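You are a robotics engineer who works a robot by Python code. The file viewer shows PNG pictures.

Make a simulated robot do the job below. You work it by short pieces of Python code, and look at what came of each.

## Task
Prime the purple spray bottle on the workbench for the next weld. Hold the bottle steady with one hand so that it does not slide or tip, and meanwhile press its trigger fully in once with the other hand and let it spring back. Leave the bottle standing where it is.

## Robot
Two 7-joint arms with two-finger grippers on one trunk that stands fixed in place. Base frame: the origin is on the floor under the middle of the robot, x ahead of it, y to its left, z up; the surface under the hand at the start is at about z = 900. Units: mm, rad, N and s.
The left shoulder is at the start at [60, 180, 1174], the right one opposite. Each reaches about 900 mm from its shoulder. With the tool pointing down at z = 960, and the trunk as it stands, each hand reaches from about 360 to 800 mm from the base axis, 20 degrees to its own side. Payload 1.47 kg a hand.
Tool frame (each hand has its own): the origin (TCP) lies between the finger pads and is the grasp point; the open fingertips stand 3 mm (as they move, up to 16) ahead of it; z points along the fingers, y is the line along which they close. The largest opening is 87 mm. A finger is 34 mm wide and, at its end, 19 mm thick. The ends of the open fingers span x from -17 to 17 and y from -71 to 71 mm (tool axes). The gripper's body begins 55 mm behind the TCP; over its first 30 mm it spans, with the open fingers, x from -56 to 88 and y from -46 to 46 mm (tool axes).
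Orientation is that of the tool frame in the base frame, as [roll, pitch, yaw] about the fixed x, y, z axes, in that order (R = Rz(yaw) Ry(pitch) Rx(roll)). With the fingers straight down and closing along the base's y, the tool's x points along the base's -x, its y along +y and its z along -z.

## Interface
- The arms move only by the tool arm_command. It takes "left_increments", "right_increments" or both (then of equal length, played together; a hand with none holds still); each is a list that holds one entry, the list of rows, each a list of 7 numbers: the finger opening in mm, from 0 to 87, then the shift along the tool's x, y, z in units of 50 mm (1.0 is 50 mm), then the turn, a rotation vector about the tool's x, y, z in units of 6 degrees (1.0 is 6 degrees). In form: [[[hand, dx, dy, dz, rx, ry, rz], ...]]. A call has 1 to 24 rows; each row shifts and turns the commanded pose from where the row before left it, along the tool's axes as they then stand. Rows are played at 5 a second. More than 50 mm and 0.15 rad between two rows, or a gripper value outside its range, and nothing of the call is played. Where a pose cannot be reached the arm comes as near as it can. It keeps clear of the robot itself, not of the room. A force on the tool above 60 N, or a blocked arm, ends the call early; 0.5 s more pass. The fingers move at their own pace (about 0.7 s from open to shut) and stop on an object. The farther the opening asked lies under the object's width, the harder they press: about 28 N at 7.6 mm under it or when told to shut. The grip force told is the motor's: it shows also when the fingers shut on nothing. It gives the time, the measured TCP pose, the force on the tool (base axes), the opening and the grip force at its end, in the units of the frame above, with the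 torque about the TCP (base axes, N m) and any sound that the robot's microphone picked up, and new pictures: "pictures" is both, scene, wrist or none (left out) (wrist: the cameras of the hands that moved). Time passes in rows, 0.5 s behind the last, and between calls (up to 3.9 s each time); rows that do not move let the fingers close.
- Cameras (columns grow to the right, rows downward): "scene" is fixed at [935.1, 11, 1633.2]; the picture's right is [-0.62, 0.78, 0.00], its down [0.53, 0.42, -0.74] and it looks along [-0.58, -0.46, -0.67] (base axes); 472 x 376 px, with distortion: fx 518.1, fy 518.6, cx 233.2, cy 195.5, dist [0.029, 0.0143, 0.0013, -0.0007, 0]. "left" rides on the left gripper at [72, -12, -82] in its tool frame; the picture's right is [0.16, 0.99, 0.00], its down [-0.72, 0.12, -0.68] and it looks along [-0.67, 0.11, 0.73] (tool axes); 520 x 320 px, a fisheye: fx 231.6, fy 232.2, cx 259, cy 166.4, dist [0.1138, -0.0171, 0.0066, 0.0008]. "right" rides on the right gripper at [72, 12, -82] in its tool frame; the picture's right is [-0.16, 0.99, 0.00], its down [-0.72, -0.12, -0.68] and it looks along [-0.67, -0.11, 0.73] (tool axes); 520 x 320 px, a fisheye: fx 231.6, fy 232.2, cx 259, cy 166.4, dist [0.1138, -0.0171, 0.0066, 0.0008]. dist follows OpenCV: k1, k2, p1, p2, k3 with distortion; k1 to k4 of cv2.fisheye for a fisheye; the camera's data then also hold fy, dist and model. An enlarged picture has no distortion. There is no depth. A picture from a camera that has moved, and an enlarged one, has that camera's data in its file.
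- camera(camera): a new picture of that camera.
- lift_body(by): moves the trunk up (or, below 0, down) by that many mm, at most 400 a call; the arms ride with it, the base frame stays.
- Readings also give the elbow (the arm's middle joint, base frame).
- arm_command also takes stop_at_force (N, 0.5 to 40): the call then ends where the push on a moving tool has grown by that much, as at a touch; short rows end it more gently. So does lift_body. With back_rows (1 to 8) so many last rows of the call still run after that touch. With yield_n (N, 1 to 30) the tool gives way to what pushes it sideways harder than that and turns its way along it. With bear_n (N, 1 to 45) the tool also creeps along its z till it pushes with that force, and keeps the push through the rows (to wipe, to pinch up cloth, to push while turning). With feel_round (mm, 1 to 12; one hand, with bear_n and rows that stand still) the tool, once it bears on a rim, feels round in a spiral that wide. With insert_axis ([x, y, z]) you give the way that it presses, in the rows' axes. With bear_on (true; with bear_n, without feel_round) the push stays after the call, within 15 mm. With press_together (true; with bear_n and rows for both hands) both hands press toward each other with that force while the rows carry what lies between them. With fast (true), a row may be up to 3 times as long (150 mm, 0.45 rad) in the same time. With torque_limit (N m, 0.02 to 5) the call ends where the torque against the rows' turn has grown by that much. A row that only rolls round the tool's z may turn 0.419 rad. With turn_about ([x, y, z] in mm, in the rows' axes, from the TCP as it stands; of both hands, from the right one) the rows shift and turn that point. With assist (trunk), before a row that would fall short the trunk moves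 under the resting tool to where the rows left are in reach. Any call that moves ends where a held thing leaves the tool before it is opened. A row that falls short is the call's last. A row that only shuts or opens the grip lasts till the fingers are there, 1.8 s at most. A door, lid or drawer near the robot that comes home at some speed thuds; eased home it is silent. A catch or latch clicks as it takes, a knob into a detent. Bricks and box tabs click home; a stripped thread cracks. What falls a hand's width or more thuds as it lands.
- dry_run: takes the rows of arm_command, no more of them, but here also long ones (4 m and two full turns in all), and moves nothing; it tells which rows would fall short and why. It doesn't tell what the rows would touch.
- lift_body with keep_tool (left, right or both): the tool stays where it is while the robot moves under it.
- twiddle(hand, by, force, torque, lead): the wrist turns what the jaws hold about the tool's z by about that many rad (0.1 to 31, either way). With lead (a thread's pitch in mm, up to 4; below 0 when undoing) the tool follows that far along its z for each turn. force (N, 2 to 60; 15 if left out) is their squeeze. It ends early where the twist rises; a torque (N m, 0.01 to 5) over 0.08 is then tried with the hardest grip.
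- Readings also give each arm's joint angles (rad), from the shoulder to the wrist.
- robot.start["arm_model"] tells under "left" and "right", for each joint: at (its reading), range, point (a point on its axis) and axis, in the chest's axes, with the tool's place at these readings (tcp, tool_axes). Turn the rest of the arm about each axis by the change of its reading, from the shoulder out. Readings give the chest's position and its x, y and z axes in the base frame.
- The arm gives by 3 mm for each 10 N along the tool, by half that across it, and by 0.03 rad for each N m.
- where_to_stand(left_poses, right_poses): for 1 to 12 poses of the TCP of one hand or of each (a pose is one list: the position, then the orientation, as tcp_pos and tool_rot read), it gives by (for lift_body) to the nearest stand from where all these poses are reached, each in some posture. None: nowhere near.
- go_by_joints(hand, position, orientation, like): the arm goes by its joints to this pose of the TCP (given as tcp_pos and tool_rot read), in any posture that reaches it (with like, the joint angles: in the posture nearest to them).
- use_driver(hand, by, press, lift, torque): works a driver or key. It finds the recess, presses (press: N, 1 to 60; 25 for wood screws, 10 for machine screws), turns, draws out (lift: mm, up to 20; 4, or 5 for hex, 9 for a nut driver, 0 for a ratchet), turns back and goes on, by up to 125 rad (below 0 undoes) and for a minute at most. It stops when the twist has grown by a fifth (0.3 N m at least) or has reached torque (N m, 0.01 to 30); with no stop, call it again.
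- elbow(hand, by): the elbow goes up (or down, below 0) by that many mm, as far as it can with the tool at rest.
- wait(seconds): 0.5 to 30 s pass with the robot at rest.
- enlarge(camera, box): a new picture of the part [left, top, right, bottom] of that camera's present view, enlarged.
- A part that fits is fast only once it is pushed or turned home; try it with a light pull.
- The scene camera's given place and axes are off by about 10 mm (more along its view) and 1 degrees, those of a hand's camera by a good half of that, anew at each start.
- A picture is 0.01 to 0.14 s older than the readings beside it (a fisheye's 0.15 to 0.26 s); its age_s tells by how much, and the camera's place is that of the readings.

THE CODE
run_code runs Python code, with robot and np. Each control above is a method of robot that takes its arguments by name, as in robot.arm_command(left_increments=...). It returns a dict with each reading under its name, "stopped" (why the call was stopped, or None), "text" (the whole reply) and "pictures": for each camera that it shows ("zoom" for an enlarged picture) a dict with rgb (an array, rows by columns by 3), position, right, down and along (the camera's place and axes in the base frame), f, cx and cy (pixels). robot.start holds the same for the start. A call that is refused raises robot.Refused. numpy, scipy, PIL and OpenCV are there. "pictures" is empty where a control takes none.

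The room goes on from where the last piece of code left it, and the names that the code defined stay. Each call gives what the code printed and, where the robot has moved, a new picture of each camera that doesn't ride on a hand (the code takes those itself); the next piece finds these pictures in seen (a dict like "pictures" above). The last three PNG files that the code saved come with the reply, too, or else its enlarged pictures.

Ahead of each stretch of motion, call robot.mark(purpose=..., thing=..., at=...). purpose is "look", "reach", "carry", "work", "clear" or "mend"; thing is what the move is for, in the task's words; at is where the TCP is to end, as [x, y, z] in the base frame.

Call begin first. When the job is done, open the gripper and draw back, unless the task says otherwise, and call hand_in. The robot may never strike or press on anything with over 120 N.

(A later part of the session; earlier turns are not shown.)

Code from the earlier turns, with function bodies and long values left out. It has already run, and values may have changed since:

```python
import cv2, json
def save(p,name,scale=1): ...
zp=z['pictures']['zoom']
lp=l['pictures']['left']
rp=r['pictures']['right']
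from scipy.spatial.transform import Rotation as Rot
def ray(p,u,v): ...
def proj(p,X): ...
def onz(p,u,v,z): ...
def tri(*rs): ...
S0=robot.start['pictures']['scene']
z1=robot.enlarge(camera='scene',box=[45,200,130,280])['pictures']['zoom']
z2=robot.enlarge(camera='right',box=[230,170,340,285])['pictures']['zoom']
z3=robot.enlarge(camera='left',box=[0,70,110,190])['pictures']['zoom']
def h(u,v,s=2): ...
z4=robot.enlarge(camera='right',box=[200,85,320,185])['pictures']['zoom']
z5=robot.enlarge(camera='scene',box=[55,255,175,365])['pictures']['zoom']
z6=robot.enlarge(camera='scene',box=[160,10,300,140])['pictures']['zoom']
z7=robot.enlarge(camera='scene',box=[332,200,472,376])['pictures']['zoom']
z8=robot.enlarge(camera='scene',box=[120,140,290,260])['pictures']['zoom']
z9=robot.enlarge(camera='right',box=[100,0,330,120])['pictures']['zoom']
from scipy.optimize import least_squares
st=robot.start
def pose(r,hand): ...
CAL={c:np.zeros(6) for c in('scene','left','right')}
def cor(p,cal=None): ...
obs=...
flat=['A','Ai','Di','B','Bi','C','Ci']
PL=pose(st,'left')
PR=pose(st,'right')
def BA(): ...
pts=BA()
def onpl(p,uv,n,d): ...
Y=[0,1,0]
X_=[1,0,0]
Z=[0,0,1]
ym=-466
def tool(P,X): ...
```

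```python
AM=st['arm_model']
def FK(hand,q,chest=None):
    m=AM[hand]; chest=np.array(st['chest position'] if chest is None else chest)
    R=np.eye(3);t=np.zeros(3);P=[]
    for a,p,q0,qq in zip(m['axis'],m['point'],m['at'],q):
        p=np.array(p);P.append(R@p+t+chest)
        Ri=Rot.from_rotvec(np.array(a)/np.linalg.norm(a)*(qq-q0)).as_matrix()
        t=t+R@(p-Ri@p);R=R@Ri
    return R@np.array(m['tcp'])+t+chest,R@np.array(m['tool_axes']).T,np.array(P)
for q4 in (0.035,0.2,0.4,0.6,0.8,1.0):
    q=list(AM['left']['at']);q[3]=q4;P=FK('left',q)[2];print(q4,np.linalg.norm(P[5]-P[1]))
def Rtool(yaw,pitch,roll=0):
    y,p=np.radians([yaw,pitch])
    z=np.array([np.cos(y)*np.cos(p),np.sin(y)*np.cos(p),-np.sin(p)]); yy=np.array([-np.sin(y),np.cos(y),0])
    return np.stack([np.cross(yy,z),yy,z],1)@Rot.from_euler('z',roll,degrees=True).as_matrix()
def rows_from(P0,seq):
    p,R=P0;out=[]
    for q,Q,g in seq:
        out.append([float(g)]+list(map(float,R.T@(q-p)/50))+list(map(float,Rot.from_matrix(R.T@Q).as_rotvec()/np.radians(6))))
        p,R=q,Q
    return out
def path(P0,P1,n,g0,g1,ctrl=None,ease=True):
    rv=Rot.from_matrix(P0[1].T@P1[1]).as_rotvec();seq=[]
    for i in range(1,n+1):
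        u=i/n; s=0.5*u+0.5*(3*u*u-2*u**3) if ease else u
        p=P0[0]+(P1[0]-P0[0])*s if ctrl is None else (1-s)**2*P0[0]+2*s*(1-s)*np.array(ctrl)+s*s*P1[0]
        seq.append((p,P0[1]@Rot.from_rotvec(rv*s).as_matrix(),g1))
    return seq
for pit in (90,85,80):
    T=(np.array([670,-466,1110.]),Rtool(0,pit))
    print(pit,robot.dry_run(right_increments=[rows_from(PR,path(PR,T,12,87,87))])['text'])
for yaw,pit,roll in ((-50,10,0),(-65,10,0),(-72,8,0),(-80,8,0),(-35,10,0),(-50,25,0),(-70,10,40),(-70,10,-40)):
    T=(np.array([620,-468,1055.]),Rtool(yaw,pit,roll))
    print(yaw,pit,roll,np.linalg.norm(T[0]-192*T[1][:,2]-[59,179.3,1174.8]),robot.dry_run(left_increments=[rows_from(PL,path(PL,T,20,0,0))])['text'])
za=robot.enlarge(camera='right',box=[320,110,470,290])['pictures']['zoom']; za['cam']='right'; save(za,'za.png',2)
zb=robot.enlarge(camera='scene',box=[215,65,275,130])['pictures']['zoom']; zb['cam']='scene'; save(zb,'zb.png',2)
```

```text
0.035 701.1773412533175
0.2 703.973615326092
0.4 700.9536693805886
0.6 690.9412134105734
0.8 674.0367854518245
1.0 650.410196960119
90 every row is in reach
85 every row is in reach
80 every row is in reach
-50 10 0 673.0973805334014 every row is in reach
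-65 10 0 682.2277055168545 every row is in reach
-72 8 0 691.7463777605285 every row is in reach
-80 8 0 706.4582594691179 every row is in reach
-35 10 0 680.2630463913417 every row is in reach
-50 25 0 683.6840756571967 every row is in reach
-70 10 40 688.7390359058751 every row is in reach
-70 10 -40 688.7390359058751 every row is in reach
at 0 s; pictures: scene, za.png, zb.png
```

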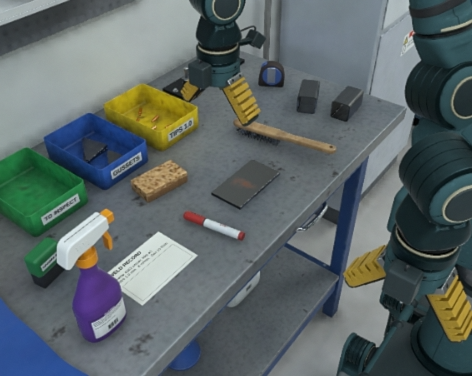

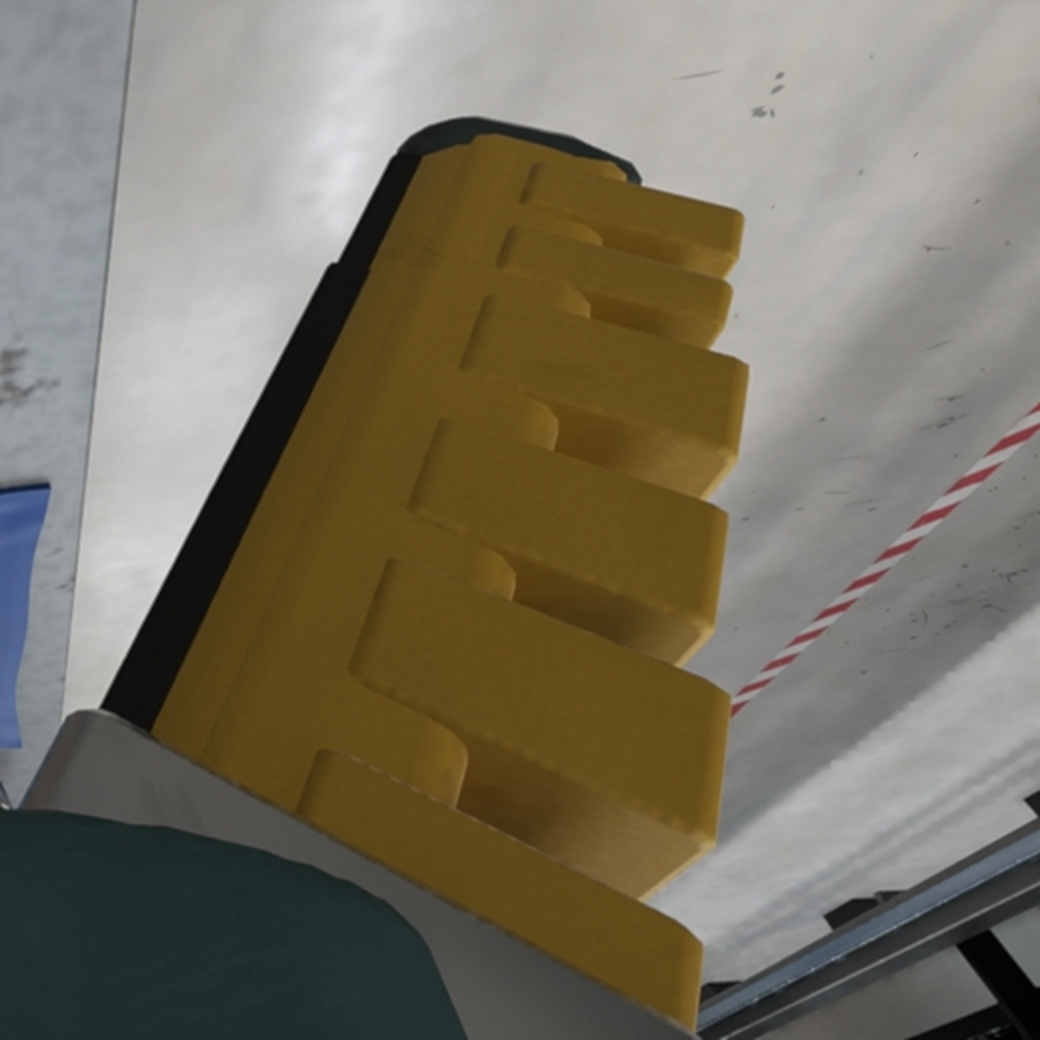

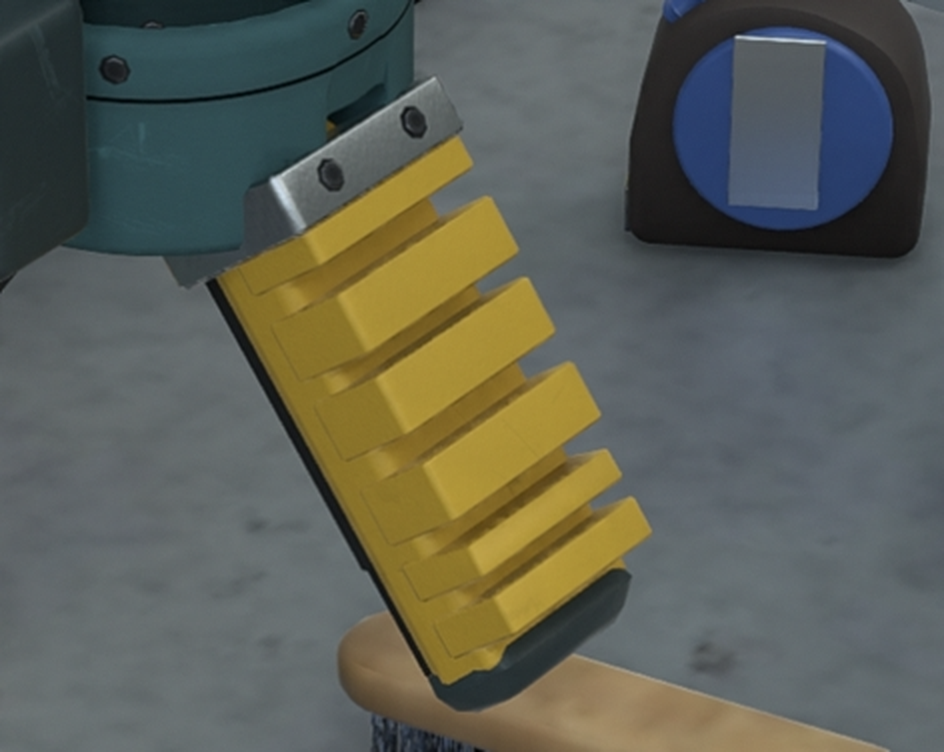

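```python
RR=Rtool(0,88); RL=Rtool(-60,10,-30)
cmd={'left':PL,'right':PR}
def show(r):
    print('t',r.get('t'),'stopped',r['stopped'],'chest',r.get('chest position'))
    for hd in('left','right'):
        print(hd,r[hd+'_tcp_pos'],r[hd+'_tool_rot'],'F',r[hd+'_wrist_force'],'T',r[hd+'_ft_torque'],'open',r[hd+'_opening'],r[hd+'_grasp_force'],'q',r[hd+'_joint angles'])
def play(left=None,right=None,**kw):
    a={}
    if left: a['left_increments']=[rows_from(cmd['left'],left)]
    if right: a['right_increments']=[rows_from(cmd['right'],right)]
    r=robot.arm_command(**a,**kw)
    if left: cmd['left']=left[-1][:2]
    if right: cmd['right']=right[-1][:2]
    return r
def zoom(cam,box,name=None,s=2):
    p=robot.enlarge(camera=cam,box=[int(b) for b in box])['pictures']['zoom'];p['cam']=cam
    if name: save(p,name,s)
    return p
def pic(cam,name=None,s=2):
    p=robot.camera(camera=cam)['pictures'][cam];p['cam']=cam
    if name: save(p,name,s)
    return p
sl=path(PL,(np.array([560,-425,1072.]),RL),16,0,0)
sr=path(PR,(np.array([625,-466,1160.]),RR),16,87,70)
d=robot.dry_run(left_increments=[rows_from(PL,sl)],right_increments=[rows_from(PR,sr)]);print(d['text'])
if 'every row is in reach' in d['text']:
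    robot.mark(purpose='reach',thing='purple spray bottle',at=[670,-466,1110])
    r1=play(left=sl,right=sr);print(r1['text'])
    l1=pic('left','l.png');rp1=pic('right','r.png')
    s1=zoom('scene',[30,150,220,330],'s.png')
```

```text
every row is in reach
t: 3.7
left_tcp_pos: [560.9, -424.5, 1071.2]
left_tool_rot: [-1.908, 1.018, -2.912]
left_wrist_force: [0.4, 0.2, 0.5]
left_ft_torque: [0.03, 0.02, -0.02]
left_opening: 0.2
left_grasp_force: 18.4
left_joint angles: [-0.867, 1.325, -0.169, 1.299, -0.374, -0.632, 0.716]
left_elbow: [299.1, -58.2, 1318.8]
right_tcp_pos: [625.5, -465.2, 1158.4]
right_tool_rot: [-3.141, 0.03, -3.141]
right_wrist_force: [-0.2, 1.0, -0.5]
right_ft_torque: [-0.03, 0.03, 0.01]
right_opening: 70.8
right_grasp_force: 3.0
right_joint angles: [0.363, 0.681, 0.017, 0.99, -0.339, 1.332, -0.298]
right_elbow: [302.7, -354.5, 1386.8]
left joints allow a turn about the tool's z of: [1.571, -4.887]
right joints allow a turn about the tool's z of: [3.665, -2.967]
trunk travel left (down, up): [-173.0, 57.0]
chest position: [30.5, 0.6, 1175.1]
chest axes: [[1.0, 0.0, -0.0001], [0.0, 1.0, -0.0002], [0.0001, 0.0002, 1.0]]
at 4 s; pictures: scene, l.png, r.png, s.png
```

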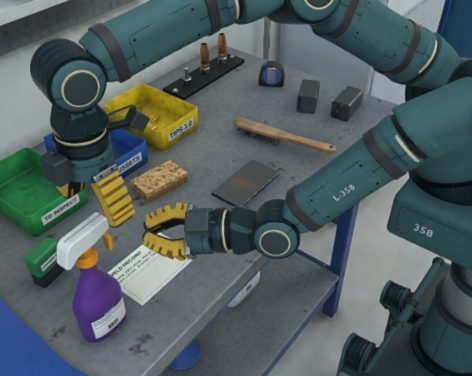

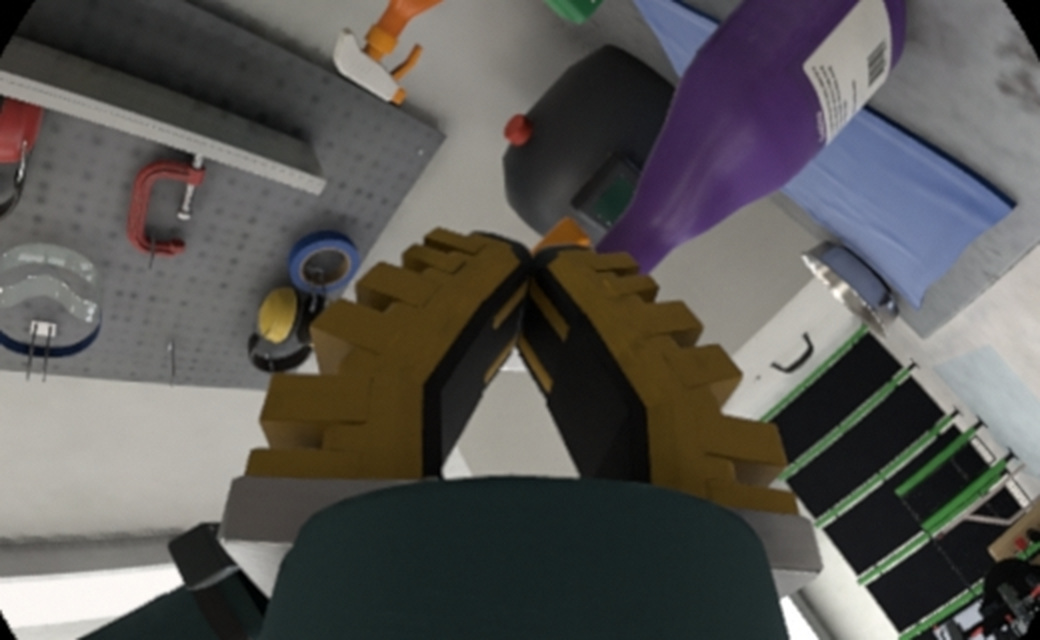

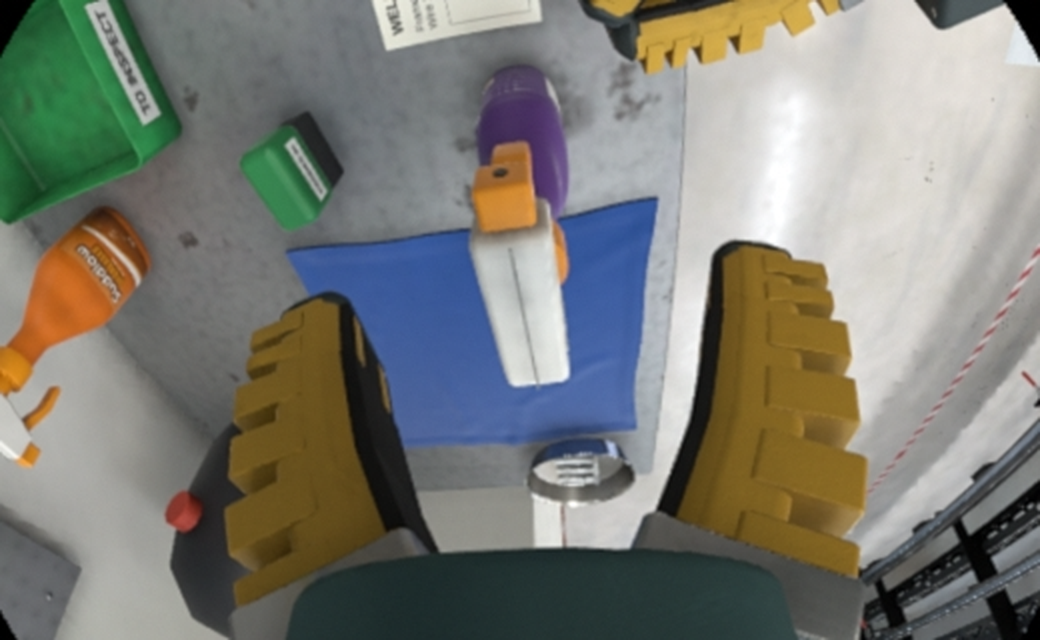

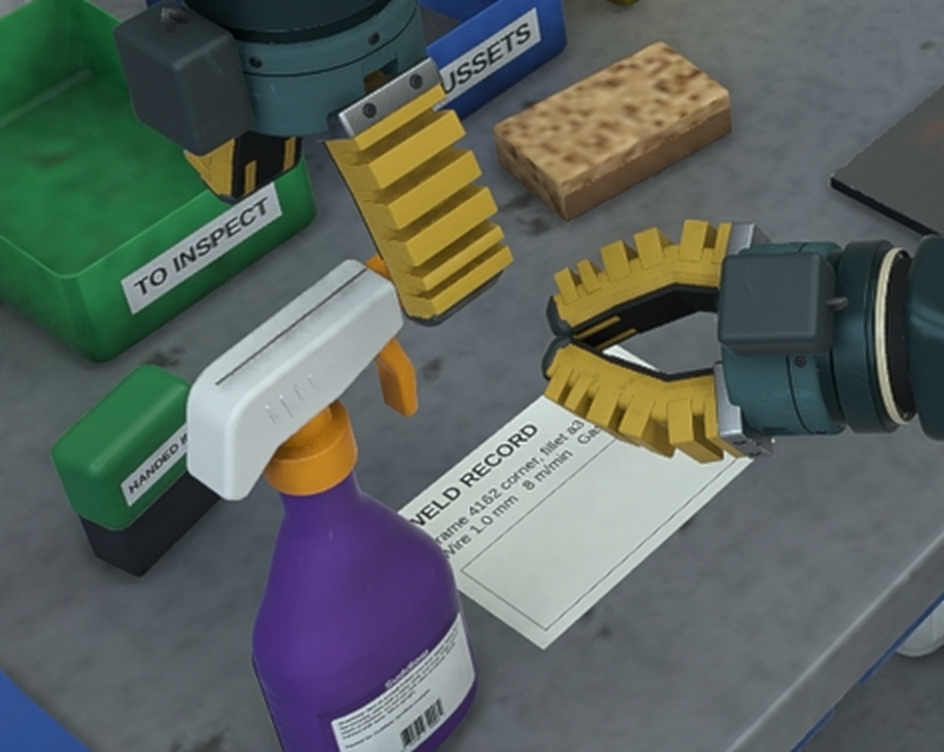

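```python
ra=zoom('right',[180,0,340,110],'ra.png')
rb=zoom('right',[205,60,325,200],'rb.png')
sa=zoom('scene',[95,190,200,275],'sa.png')
```

```text
at 4 s; pictures: ra.png, rb.png, sa.png
```

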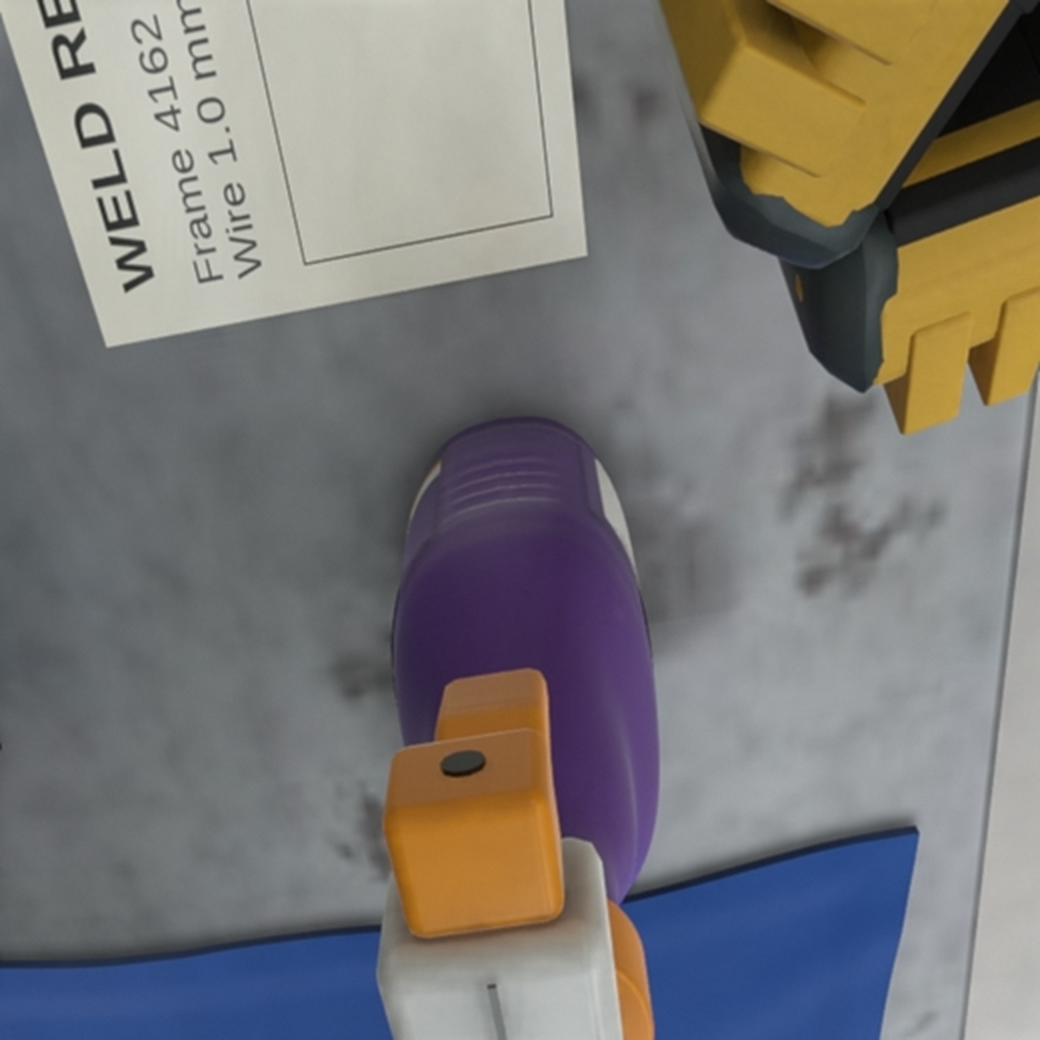

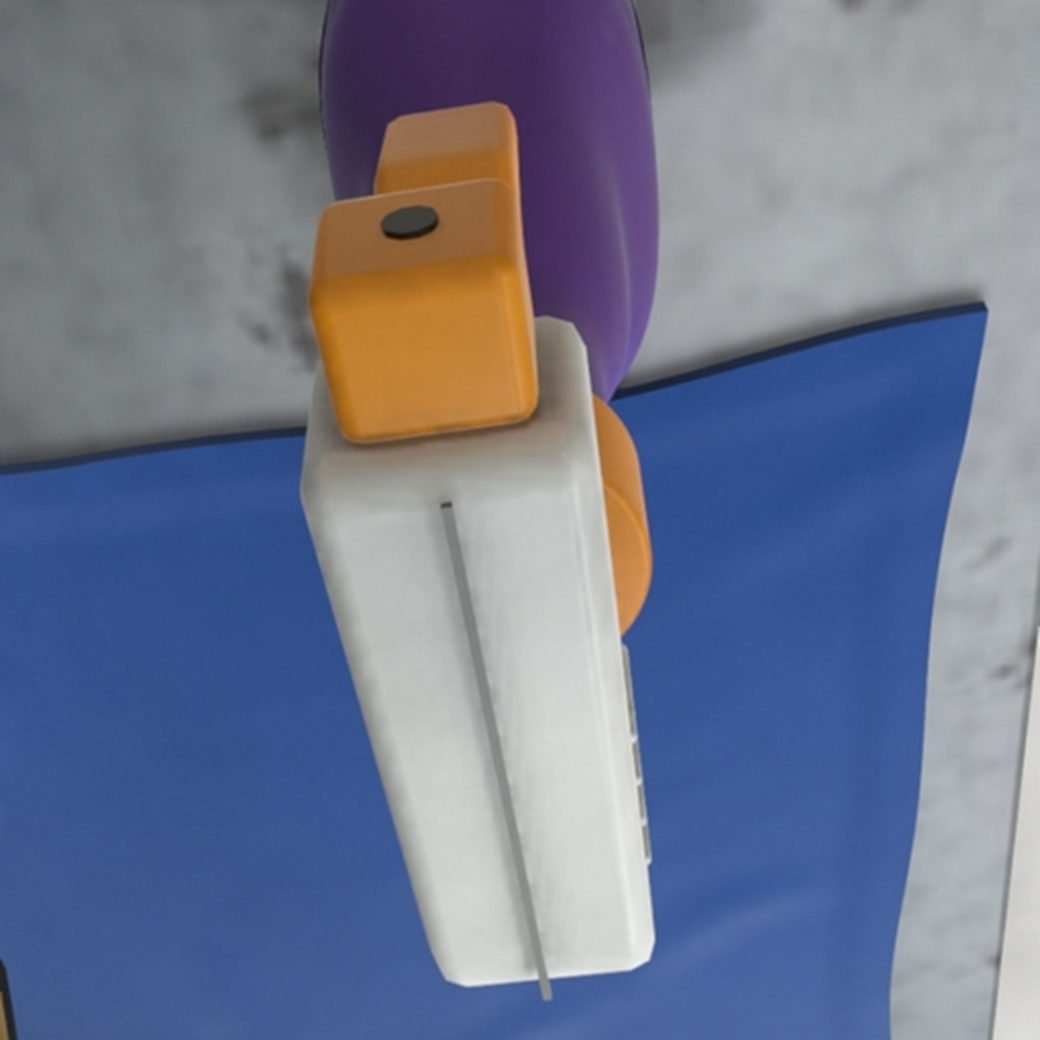

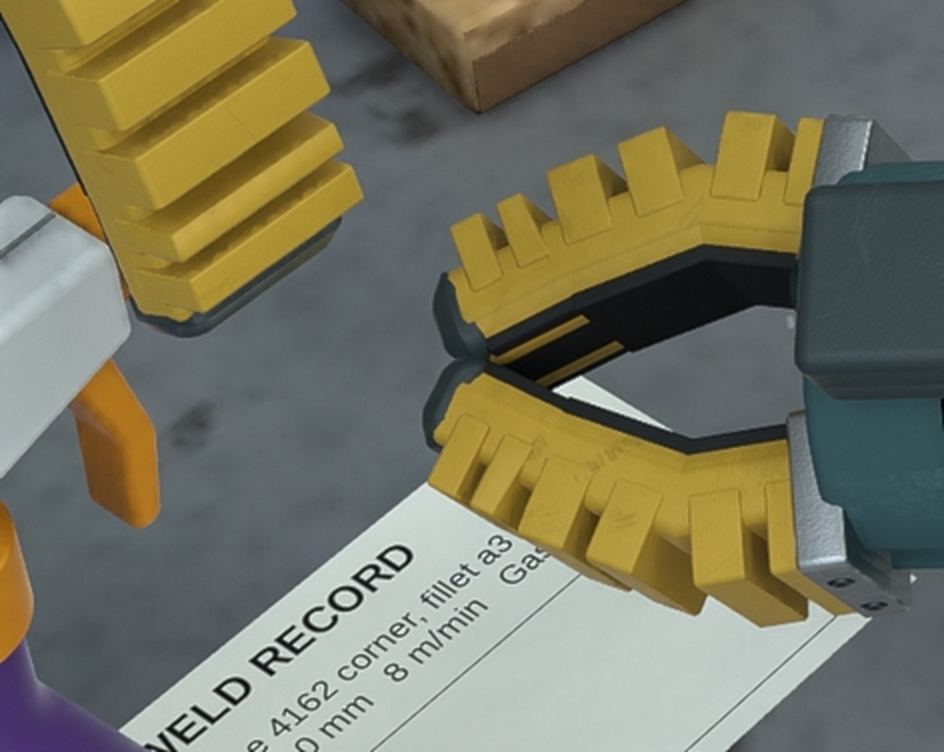

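```python
la=zoom('left',[200,70,350,190],'la.png')
lb=zoom('left',[300,0,520,150],'lb.png')
lc=zoom('left',[155,0,230,60],'lc.png')
```

```text
at 4 s; pictures: la.png, lb.png, lc.png
```

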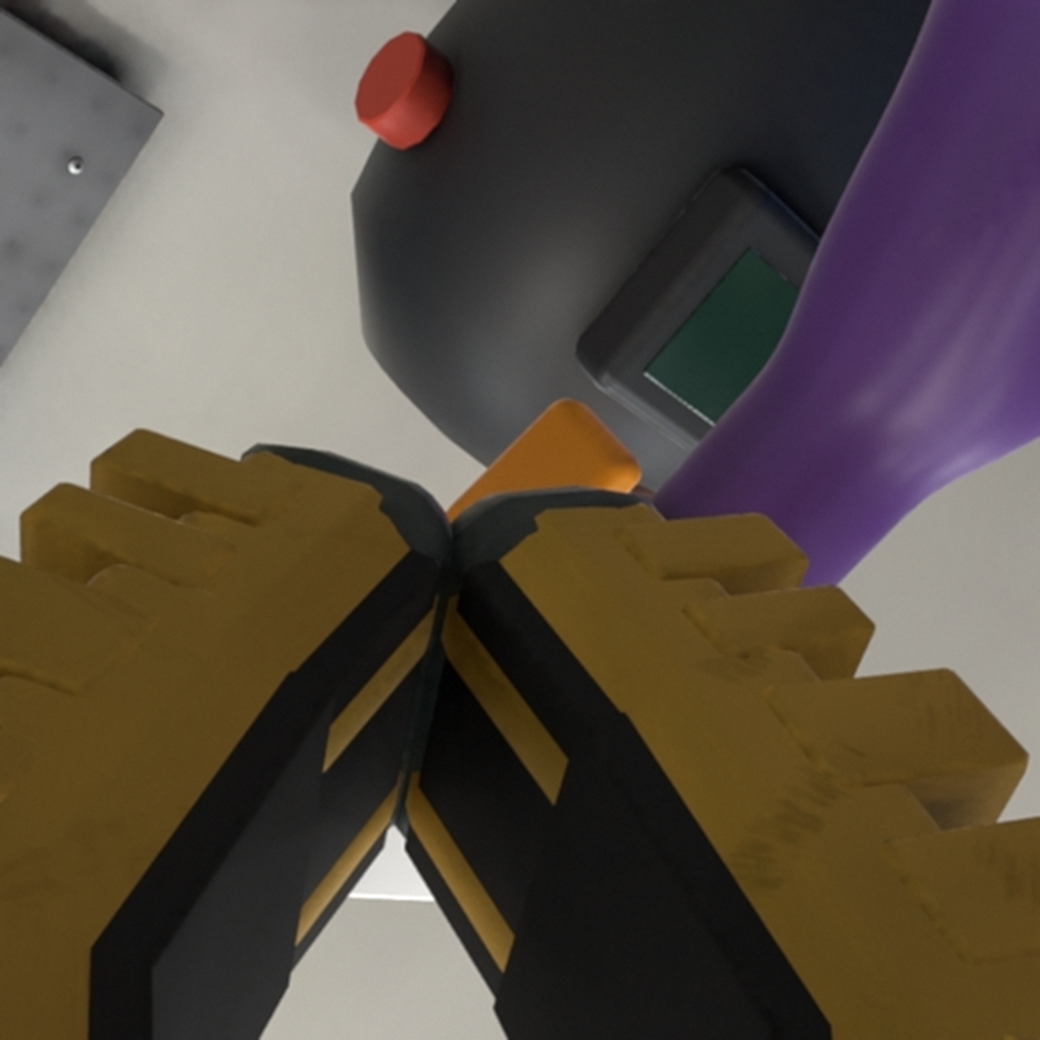

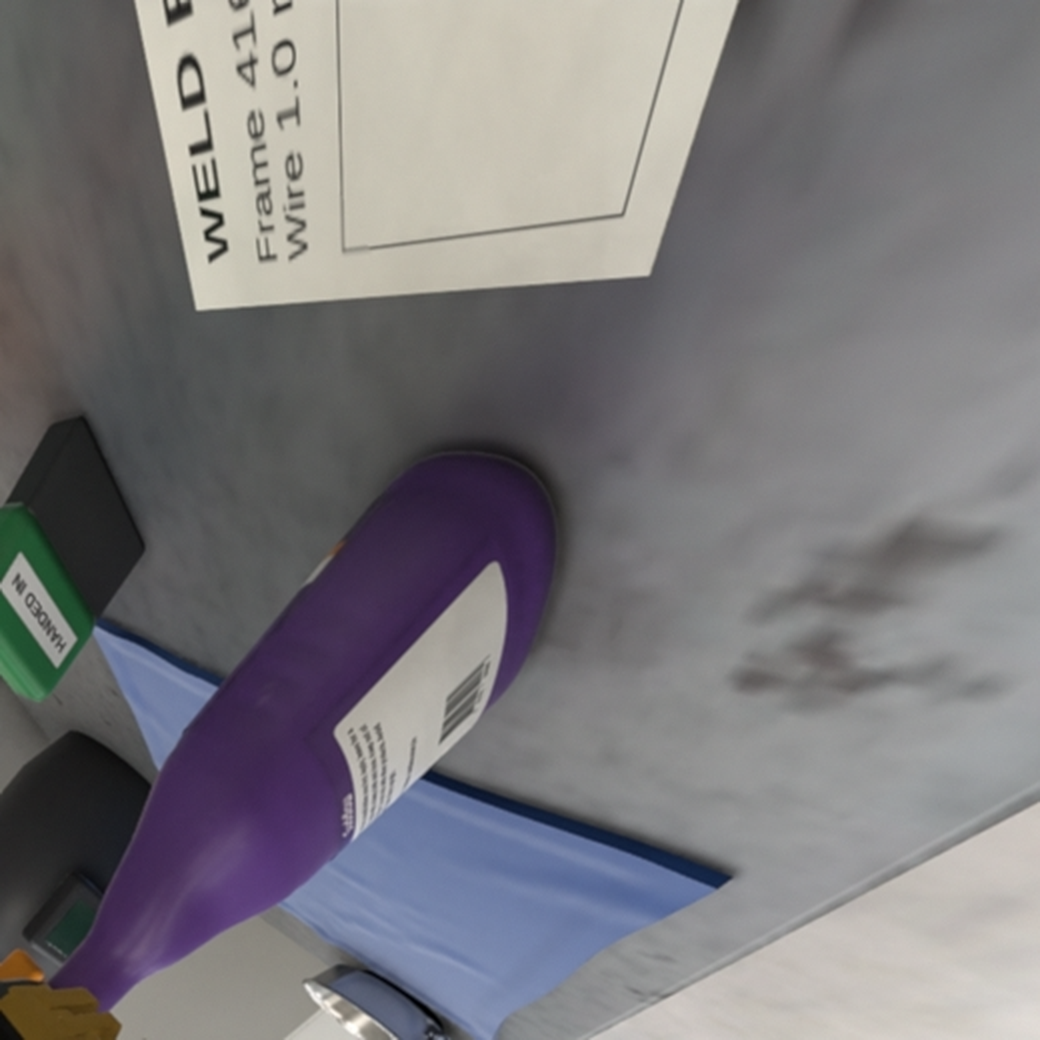

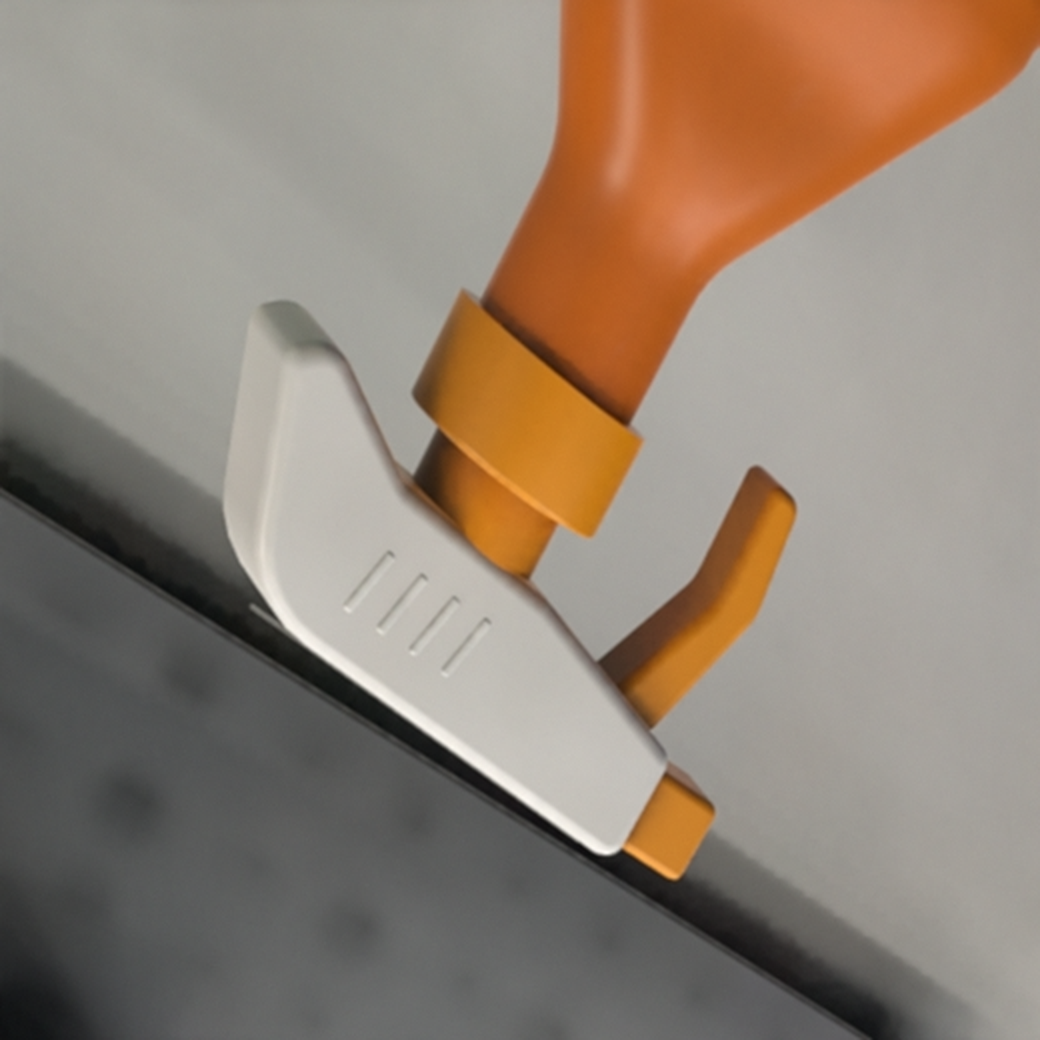

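```python
obs['A']+=[(ra,h(587,255)),(lb,h(651,275))]
obs['Ai']+=[(ra,h(552,216)),(lb,h(624,214))]
obs['Di']+=[(ra,h(305,264)),(lb,h(344,251))]
obs['D']=[(ra,h(107,348)),(lb,h(197,310)),(z4,h(350,843))]; flat.append('D')
obs['cloth']+=[(ra,h(918,833)),(lb,h(720,887))]
obs['l3']+=[(lb,h(333,730))]
obs['l4']+=[(lb,h(498,557)),(ra,h(595,458))]
obs['hole']=[(z2,h(532,885)),(rb,h(410,221))]
obs['rf']=[(z1,h(587,135)),(rb,h(446,505))]
obs['rr']=[(z1,h(253,393)),(rb,h(547,998))]
obs['tip']+=[(rb,h(508,101)),(la,h(636,473))]
obs['tipm']=[(z2,h(474,613)),(rb,h(388,118)),(la,h(562,400))]
# left finger, upper (-x) side
obs['rib1+']=[(sa,h(428,481)),(ra,h(904,434))]
obs['rib1+b']=[(sa,h(455,498)),(ra,h(957,417))]
obs['rib2+']=[(sa,h(472,503)),(ra,h(987,405))]
obs['rib1-']=[(sa,h(450,226)),(ra,h(699,117))]
obs['rib1+root']=[(sa,h(489,424)),(ra,h(969,313))]
PL1=pose(r1,'left');PR1=pose(r1,'right')
grp={id(p):0 for p in (rp,z2,z4,z9)};grp.update({id(p):1 for p in(lp,z3)});grp.update({id(p):2 for p in(ra,rb)});grp.update({id(p):3 for p in(la,lb)})
def BA2():
    names=list(obs)
    X0=[tri(*[ray(cor(p),*uv) for p,uv in obs[n]])[0] for n in names]
    def un(x): return {c:x[6*i:6*i+6] for i,c in enumerate(('scene','left','right'))}
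    def f(x):
        cal=un(x); r=[]
        for c,(a,b) in {'scene':(7,.012),'left':(4,.007),'right':(4,.007)}.items():
            r+=list(cal[c][:3]/np.array([a,a,a*1.5]))+list(cal[c][3:]/b)
        zt=x[18]; r.append((zt-900)/4)
        s=x[19:22]; dv=x[22:46].reshape(4,6)
        r+=list((dv/[.8,.8,.8,.002,.002,.002]).ravel())
        for P,p,uvs in((PR,z6,[(488,404),(530,378)]),(PL,z7,[(801,365),(828,318)]),(PR1,s1,[(370,110),(418,81)])):
            for sg,uv in zip((-1,1),uvs):
                X=P[0]+P[1]@(s*[sg,1,1]); r+=list((proj(cor(p,cal),X)[0]-h(*uv))/p['f']*np.linalg.norm(X-p['position'])/2)
        cache={}
        for i,n in enumerate(names):
            X=x[46+3*i:49+3*i]
            for p,uv in obs[n]:
                if id(p) not in cache: cache[id(p)]=cor(p,{p['cam']:cal[p['cam']]+(dv[grp[id(p)]] if id(p) in grp else 0)})
                r+=list((proj(cache[id(p)],X)[0]-uv)/p['f']*((X-p['position'])@p['along'])/0.4)
            if n in flat: r.append((X[2]-zt)/0.3)
        g=lambda n:tool(PL1,x[46+3*names.index(n):49+3*names.index(n)])
        a,b=g('rib1+'),g('rib1-'); r+=[(a[1]+b[1])/2/1.0,((a[0]+b[0])/2+16.7)/1.0]
        return np.array(r)
    x0=np.r_[CAL['scene'],CAL['left'],CAL['right'],900,10,35,-62,np.zeros(24),np.ravel(X0)]
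    s=least_squares(f,x0,x_scale='jac')
    CAL.update(un(s.x)); print(s.cost,CAL,s.x[18:22],s.x[22:46].reshape(4,6))
    pts={n:s.x[46+3*i:49+3*i] for i,n in enumerate(names)}
    for n in names: print(n,pts[n],tri(*[ray(cor(p),*uv) for p,uv in obs[n]])[1], tool(PL1,pts[n]) if 'rib' in n else '')
    return pts
pts=BA2()
print(np.linalg.norm(pts['A']-pts['B']),np.linalg.norm(pts['C']-pts['B']))
xt=PL1[1][:,0]
for n,uv,xx in [('cap+',(424,415),-13),('cap+ out',(430,447),-13),('cap-',(433,305),-13),('meet',(470,358),-14),('rib1',(428,481),-17),('rib2',(472,503),-17),('rib3',(518,531),-17),('rib4',(586,556),-17),('rib5',(695,586),-17),('knee',(690,452),-15)]:
    print(n,tool(PL1,onpl(sa,h(*uv),xt,xt@PL1[0]+xx)))
print('head sides',onpl(rb,h(301,490),Z,pts['rf'][2]-3),onpl(rb,h(601,480),Z,pts['rf'][2]-3))
print('knee',onpl(z1,h(697,362),Y,pts['tip'][1]),onpl(z1,h(650,288),Y,pts['tip'][1]))
```

```text
27.679895640841668 {'scene': array([ 13.655,  -5.887, -13.799,   0.014,   0.002,   0.013]), 'left': array([-1.279,  3.487, -2.901,  0.009, -0.006,  0.01 ]), 'right': array([-4.867, -4.199,  2.528,  0.002,  0.003, -0.005])} [900.566   9.453  38.861 -72.067] [[ 0.025 -0.099 -0.029 -0.     0.001 -0.001]
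 [-0.079  0.301  0.093 -0.001 -0.001 -0.001]
 [-0.219 -0.069  0.074  0.    -0.001  0.001]
 [ 0.028 -0.161 -0.145  0.001  0.     0.002]]
A [ 593.219 -447.567  900.564] [0.4, 0.2, 0.6, 0.4, 0.3] 
Ai [ 585.609 -454.024  900.511] [0.2, 0.1, 0.5, 0.5, 0.5] 
Di [ 585.542 -506.454  900.505] [0.6, 0.2, 1.0, 0.7, 0.7] 
B [ 444.712 -447.982  900.565] [0.0, 0.0] 
Bi [ 452.1   -454.121  900.52 ] [0.1, 0.1] 
C [ 444.565 -553.245  900.652] [0.1, 0.1] 
Ci [ 451.883 -506.496  900.626] [0.3, 0.3] 
pl1 [ 292.737 -540.053  907.054] [0.2, 0.2] 
pl2 [ 292.616 -461.298  906.916] [0.2, 0.2] 
gus [ 313.495 -730.161  922.005] [0.3, 0.3] 
l1 [ 691.666 -450.422  958.952] [0.1, 0.1] 
l2 [ 691.954 -450.712  916.002] [0.3, 0.3] 
l3 [ 626.688 -450.534  958.801] [0.5, 0.8, 0.7, 0.4] 
l4 [ 627.239 -450.466  915.614] [0.8, 0.9, 0.6, 0.7, 0.5] 
cloth [ 735.635 -371.734  904.714] [0.8, 1.0, 0.7, 0.5] 
noz [ 602.598 -461.983 1107.91 ] [0.1, 0.1] 
tip [ 616.054 -463.085 1056.941] [0.5, 0.6, 0.2, 0.9] 
D [ 593.373 -553.033  900.588] [0.6, 0.4, 0.5] 
hole [ 601.623 -470.012 1114.184] [0.5, 0.5] 
rf [ 618.84  -469.877 1127.109] [0.0, 0.0] 
rr [ 684.255 -469.757 1124.094] [0.1, 0.1] 
tipm [ 615.574 -476.633 1056.814] [0.9, 0.6, 0.5] 
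rib1+ [ 590.985 -419.745 1072.383] [0.1, 0.1] [-16.958  23.078  10.44 ]
rib1+b [ 590.473 -413.866 1071.531] [0.2, 0.2] [-16.673  26.106   5.312]
rib2+ [ 589.711 -410.704 1071.674] [0.1, 0.1] [-16.783  27.094   2.211]
rib1- [ 558.957 -442.922 1095.025] [0.1, 0.1] [-17.082 -22.48   10.659]
rib1+root [ 579.327 -415.547 1079.459] [0.1, 0.1] [-17.52   13.452  -0.079]
148.5082096485293 105.26358505958511
cap+ [-13.     10.361  14.11 ]
cap+ out [-13.     16.095  12.458]
cap- [-13.     -9.415  14.299]
meet [-14.      0.67    6.078]
rib1 [-17.     23.126  10.506]
rib2 [-17.     27.174   2.088]
rib3 [-17.     32.239  -6.714]
rib4 [-17.     36.819 -19.349]
rib5 [-17.     42.34  -39.186]
knee [-15.     18.71  -35.856]
head sides [ 617.866 -481.149 1124.109] [ 620.606 -457.433 1124.109]
knee [ 613.275 -463.085 1076.168] [ 618.58  -463.085 1097.388]
at 4 s; pictures: none, as the robot has not moved
```

```python
RR=Rtool(0,90)
sr=path(cmd['right'],(np.array([667,-470.3,1113.]),RR),6,70,50,ctrl=[662,-470,1150])
sl=path(cmd['left'],(np.array([570,-482,1063.5]),RL),6,0,0)
d=robot.dry_run(left_increments=[rows_from(cmd['left'],sl)],right_increments=[rows_from(cmd['right'],sr)]);print(d['text'])
if 'every row is in reach' in d['text']:
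    robot.mark(purpose='reach',thing='purple spray bottle',at=[667,-470,1112])
    r2=play(left=sl,right=sr);show(r2)
    l2=pic('left','l.png');rp2=zoom('right',[130,20,390,240],'r.png')
    s2=zoom('scene',[40,180,190,310],'s.png')
```

```text
every row is in reach
t 5.3 stopped None chest [30.6, 0.4, 1175.1]
left [570.9, -480.0, 1062.8] [-1.911, 1.017, -2.913] F [0.5, -0.8, -1.1] T [0.01, -0.01, -0.01] open 0.2 18.6 q [-0.874, 1.485, -0.129, 0.983, -0.384, -0.464, 0.742]
right [666.6, -470.6, 1112.7] [3.138, 0.002, -3.141] F [-0.8, 0.1, 0.7] T [0.04, 0.03, 0.04] open 51.3 4.3 q [0.365, 0.913, 0.012, 0.682, -0.335, 1.428, -0.33]
at 5 s; pictures: scene, l.png, r.png, s.png
```

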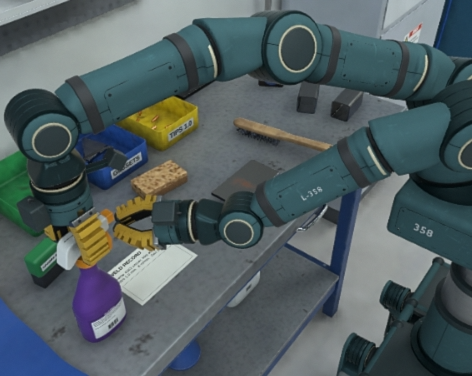

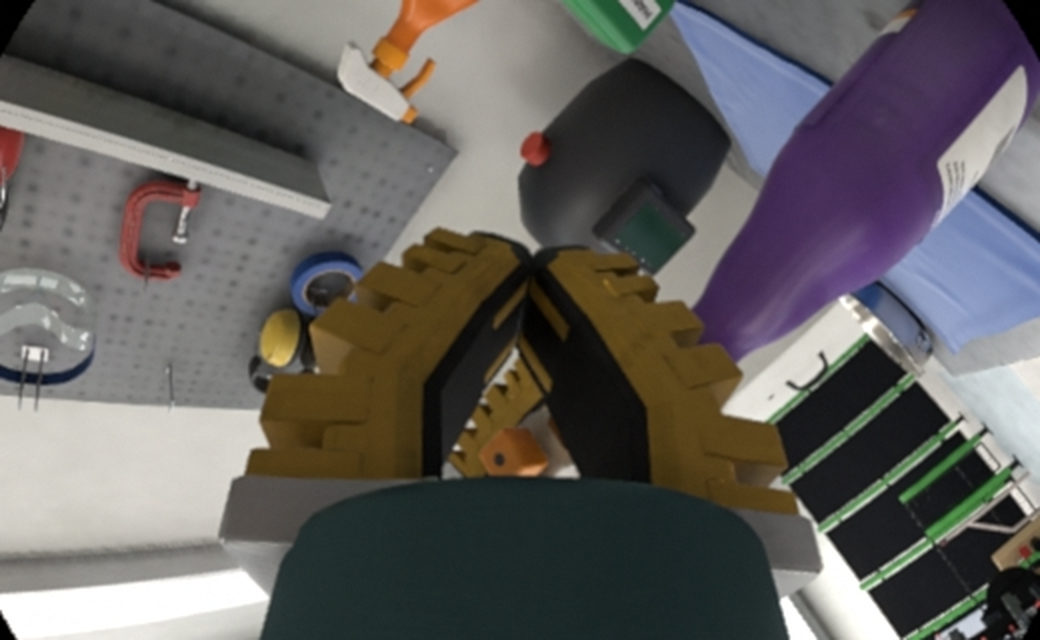

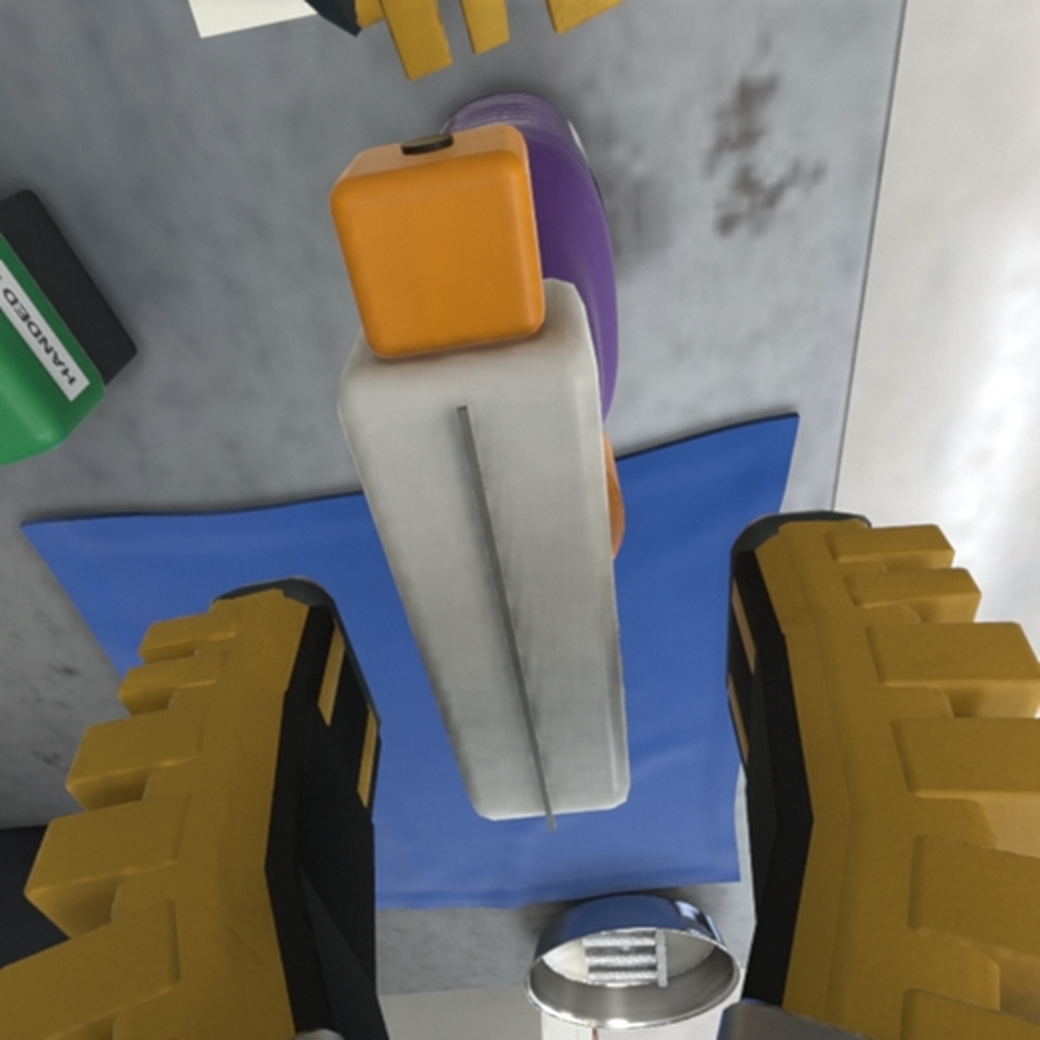

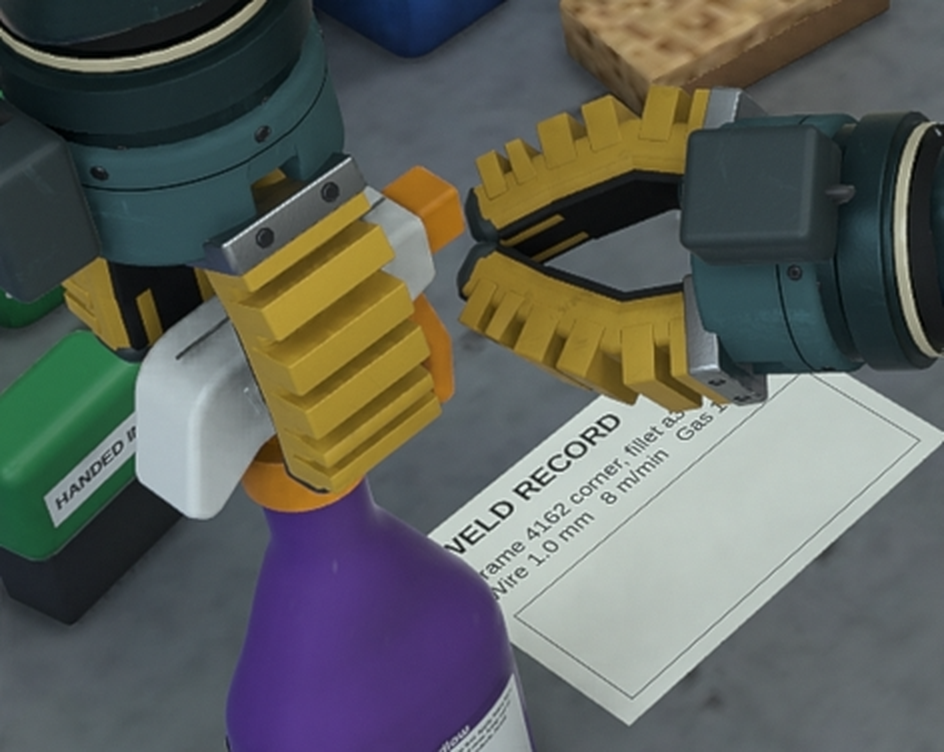

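```python
PR2=pose(r2,'right');PL2=pose(r2,'left')
for n,uv in (('rf',(462,409)),('rr',(553,828))):
    X,e=tri(ray(cor(rp2),*h(*uv)),*[ray(cor(p),*u) for p,u in obs[n]]);print(n,X,e,tool(PR2,onpl(rp2,h(*uv),Z,pts[n][2])))
xt=PR2[1][:,0]
for n,uv in (('L pad step',(288,690)),('R pad step',(784,635)),('L knee',(265,866)),('R knee',(815,820)),('L tip',(308,607)),('R tip',(755,552)),('L rib1',(152,622)),('R rib1',(936,526))):
    print(n,tool(PR2,onpl(rp2,h(*uv),xt,xt@PR2[0]+16.5)))
print('rib1',tri(ray(cor(rp2),*h(411,80)),ray(cor(s2),*h(458,320))),PL2[0]+PL2[1]@[-17,23.1,10.4])
print('right rib1 corners',tool(PR2,onpl(s2,h(440,410),xt,xt@PR2[0]+17)),tool(PR2,onpl(s2,h(334,491),xt,xt@PR2[0]-17)),tool(PR2,onpl(s2,h(288,472),xt,xt@PR2[0]-16)))
```

```text
rf [ 618.28  -469.918 1126.739] [1.2, 0.4, 0.9] [ 49.701   0.772 -14.506]
rr [ 683.826 -469.937 1123.08 ] [1.6, 0.3, 1.4] [-13.196   0.861 -11.365]
L pad step [ 16.5   -27.68   -9.413]
R pad step [16.5   30.699 -9.839]
L knee [ 16.5   -24.301 -34.558]
R knee [ 16.5    27.112 -35.018]
L tip [ 16.5   -28.584   7.188]
R tip [16.5   31.212  6.773]
L rib1 [ 16.5   -51.724   8.358]
R rib1 [16.5   53.679  7.418]
rib1 (array([ 600.081, -476.636, 1064.072]), [0.8, 0.8]) [ 600.997 -475.15  1063.982]
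right rib1 corners [17.    51.592  3.749] [-17.     53.358   1.211] [-16.     33.247   9.178]
at 5 s; pictures: none, as the robot has not moved
```

```python
base_ref=zoom('scene',[55,255,175,365])
robot.mark(purpose='reach',thing='purple spray bottle',at=[667,-470,1112])
p,R=cmd['right']
r3=play(right=[(p+[0,-.2,-.5],R,36),(p+[0,-.3,-1],R,26),(p+[0,-.3,-1],R,12),(p+[0,-.3,-1],R,12),(p+[0,-.3,-1],R,12)]);print(r3['text'])
rp3=zoom('right',[130,20,390,240],'r.png')
s3=zoom('scene',[40,180,190,310],'s.png')
b3=zoom('scene',[55,255,175,365],'b.png')
def shift(a,b,box):
    x0,y0,x1,y1=box
    A=cv2.cvtColor(a['rgb'],cv2.COLOR_RGB2GRAY).astype(np.float32);B=cv2.cvtColor(b['rgb'],cv2.COLOR_RGB2GRAY).astype(np.float32)
    k=4;A=cv2.resize(A,None,fx=k,fy=k,interpolation=cv2.INTER_CUBIC);B=cv2.resize(B,None,fx=k,fy=k,interpolation=cv2.INTER_CUBIC)
    m=cv2.matchTemplate(B,A[y0*k:y1*k,x0*k:x1*k],cv2.TM_CCOEFF_NORMED);_,v,_,loc=cv2.minMaxLoc(m)
    return loc[0]/k-x0,loc[1]/k-y0,round(v,2)
print('label shift px (0.42mm/px)',shift(base_ref,b3,(195,190,255,260)))
```

```text
t: 7.7
left_tcp_pos: [571.7, -480.4, 1063.0]
left_tool_rot: [-1.909, 1.018, -2.913]
left_wrist_force: [-0.6, -0.1, 0.2]
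left_mean force: [0.28, 0.28, 0.01]
left_ft_torque: [0.01, -0.01, 0.02]
left_opening: 0.2
left_grasp_force: 18.8
left_joint angles: [-0.876, 1.484, -0.131, 0.984, -0.384, -0.464, 0.742]
left_elbow: [298.2, -80.1, 1266.4]
right_tcp_pos: [665.9, -471.0, 1114.5]
right_tool_rot: [3.141, -0.002, 3.141]
right_wrist_force: [0.1, -0.2, 3.8]
right_mean force: [0.73, -0.33, 3.64]
right_ft_torque: [0.01, 0.09, 0.04]
right_opening: 18.7
right_grasp_force: 21.9
right_joint angles: [0.361, 0.915, 0.009, 0.677, -0.339, 1.433, -0.33]
right_elbow: [353.0, -347.9, 1317.8]
right joints allow a turn about the tool's z of: [3.491, -2.793]
trunk travel left (down, up): [-173.0, 57.0]
chest position: [30.2, 0.5, 1175.1]
chest axes: [[1.0, 0.0, 0.0001], [0.0, 1.0, -0.0001], [-0.0001, 0.0001, 1.0]]
label shift px (0.42mm/px) (0.0, 0.0, 1.0)
at 8 s; pictures: scene, r.png, s.png, b.png
```

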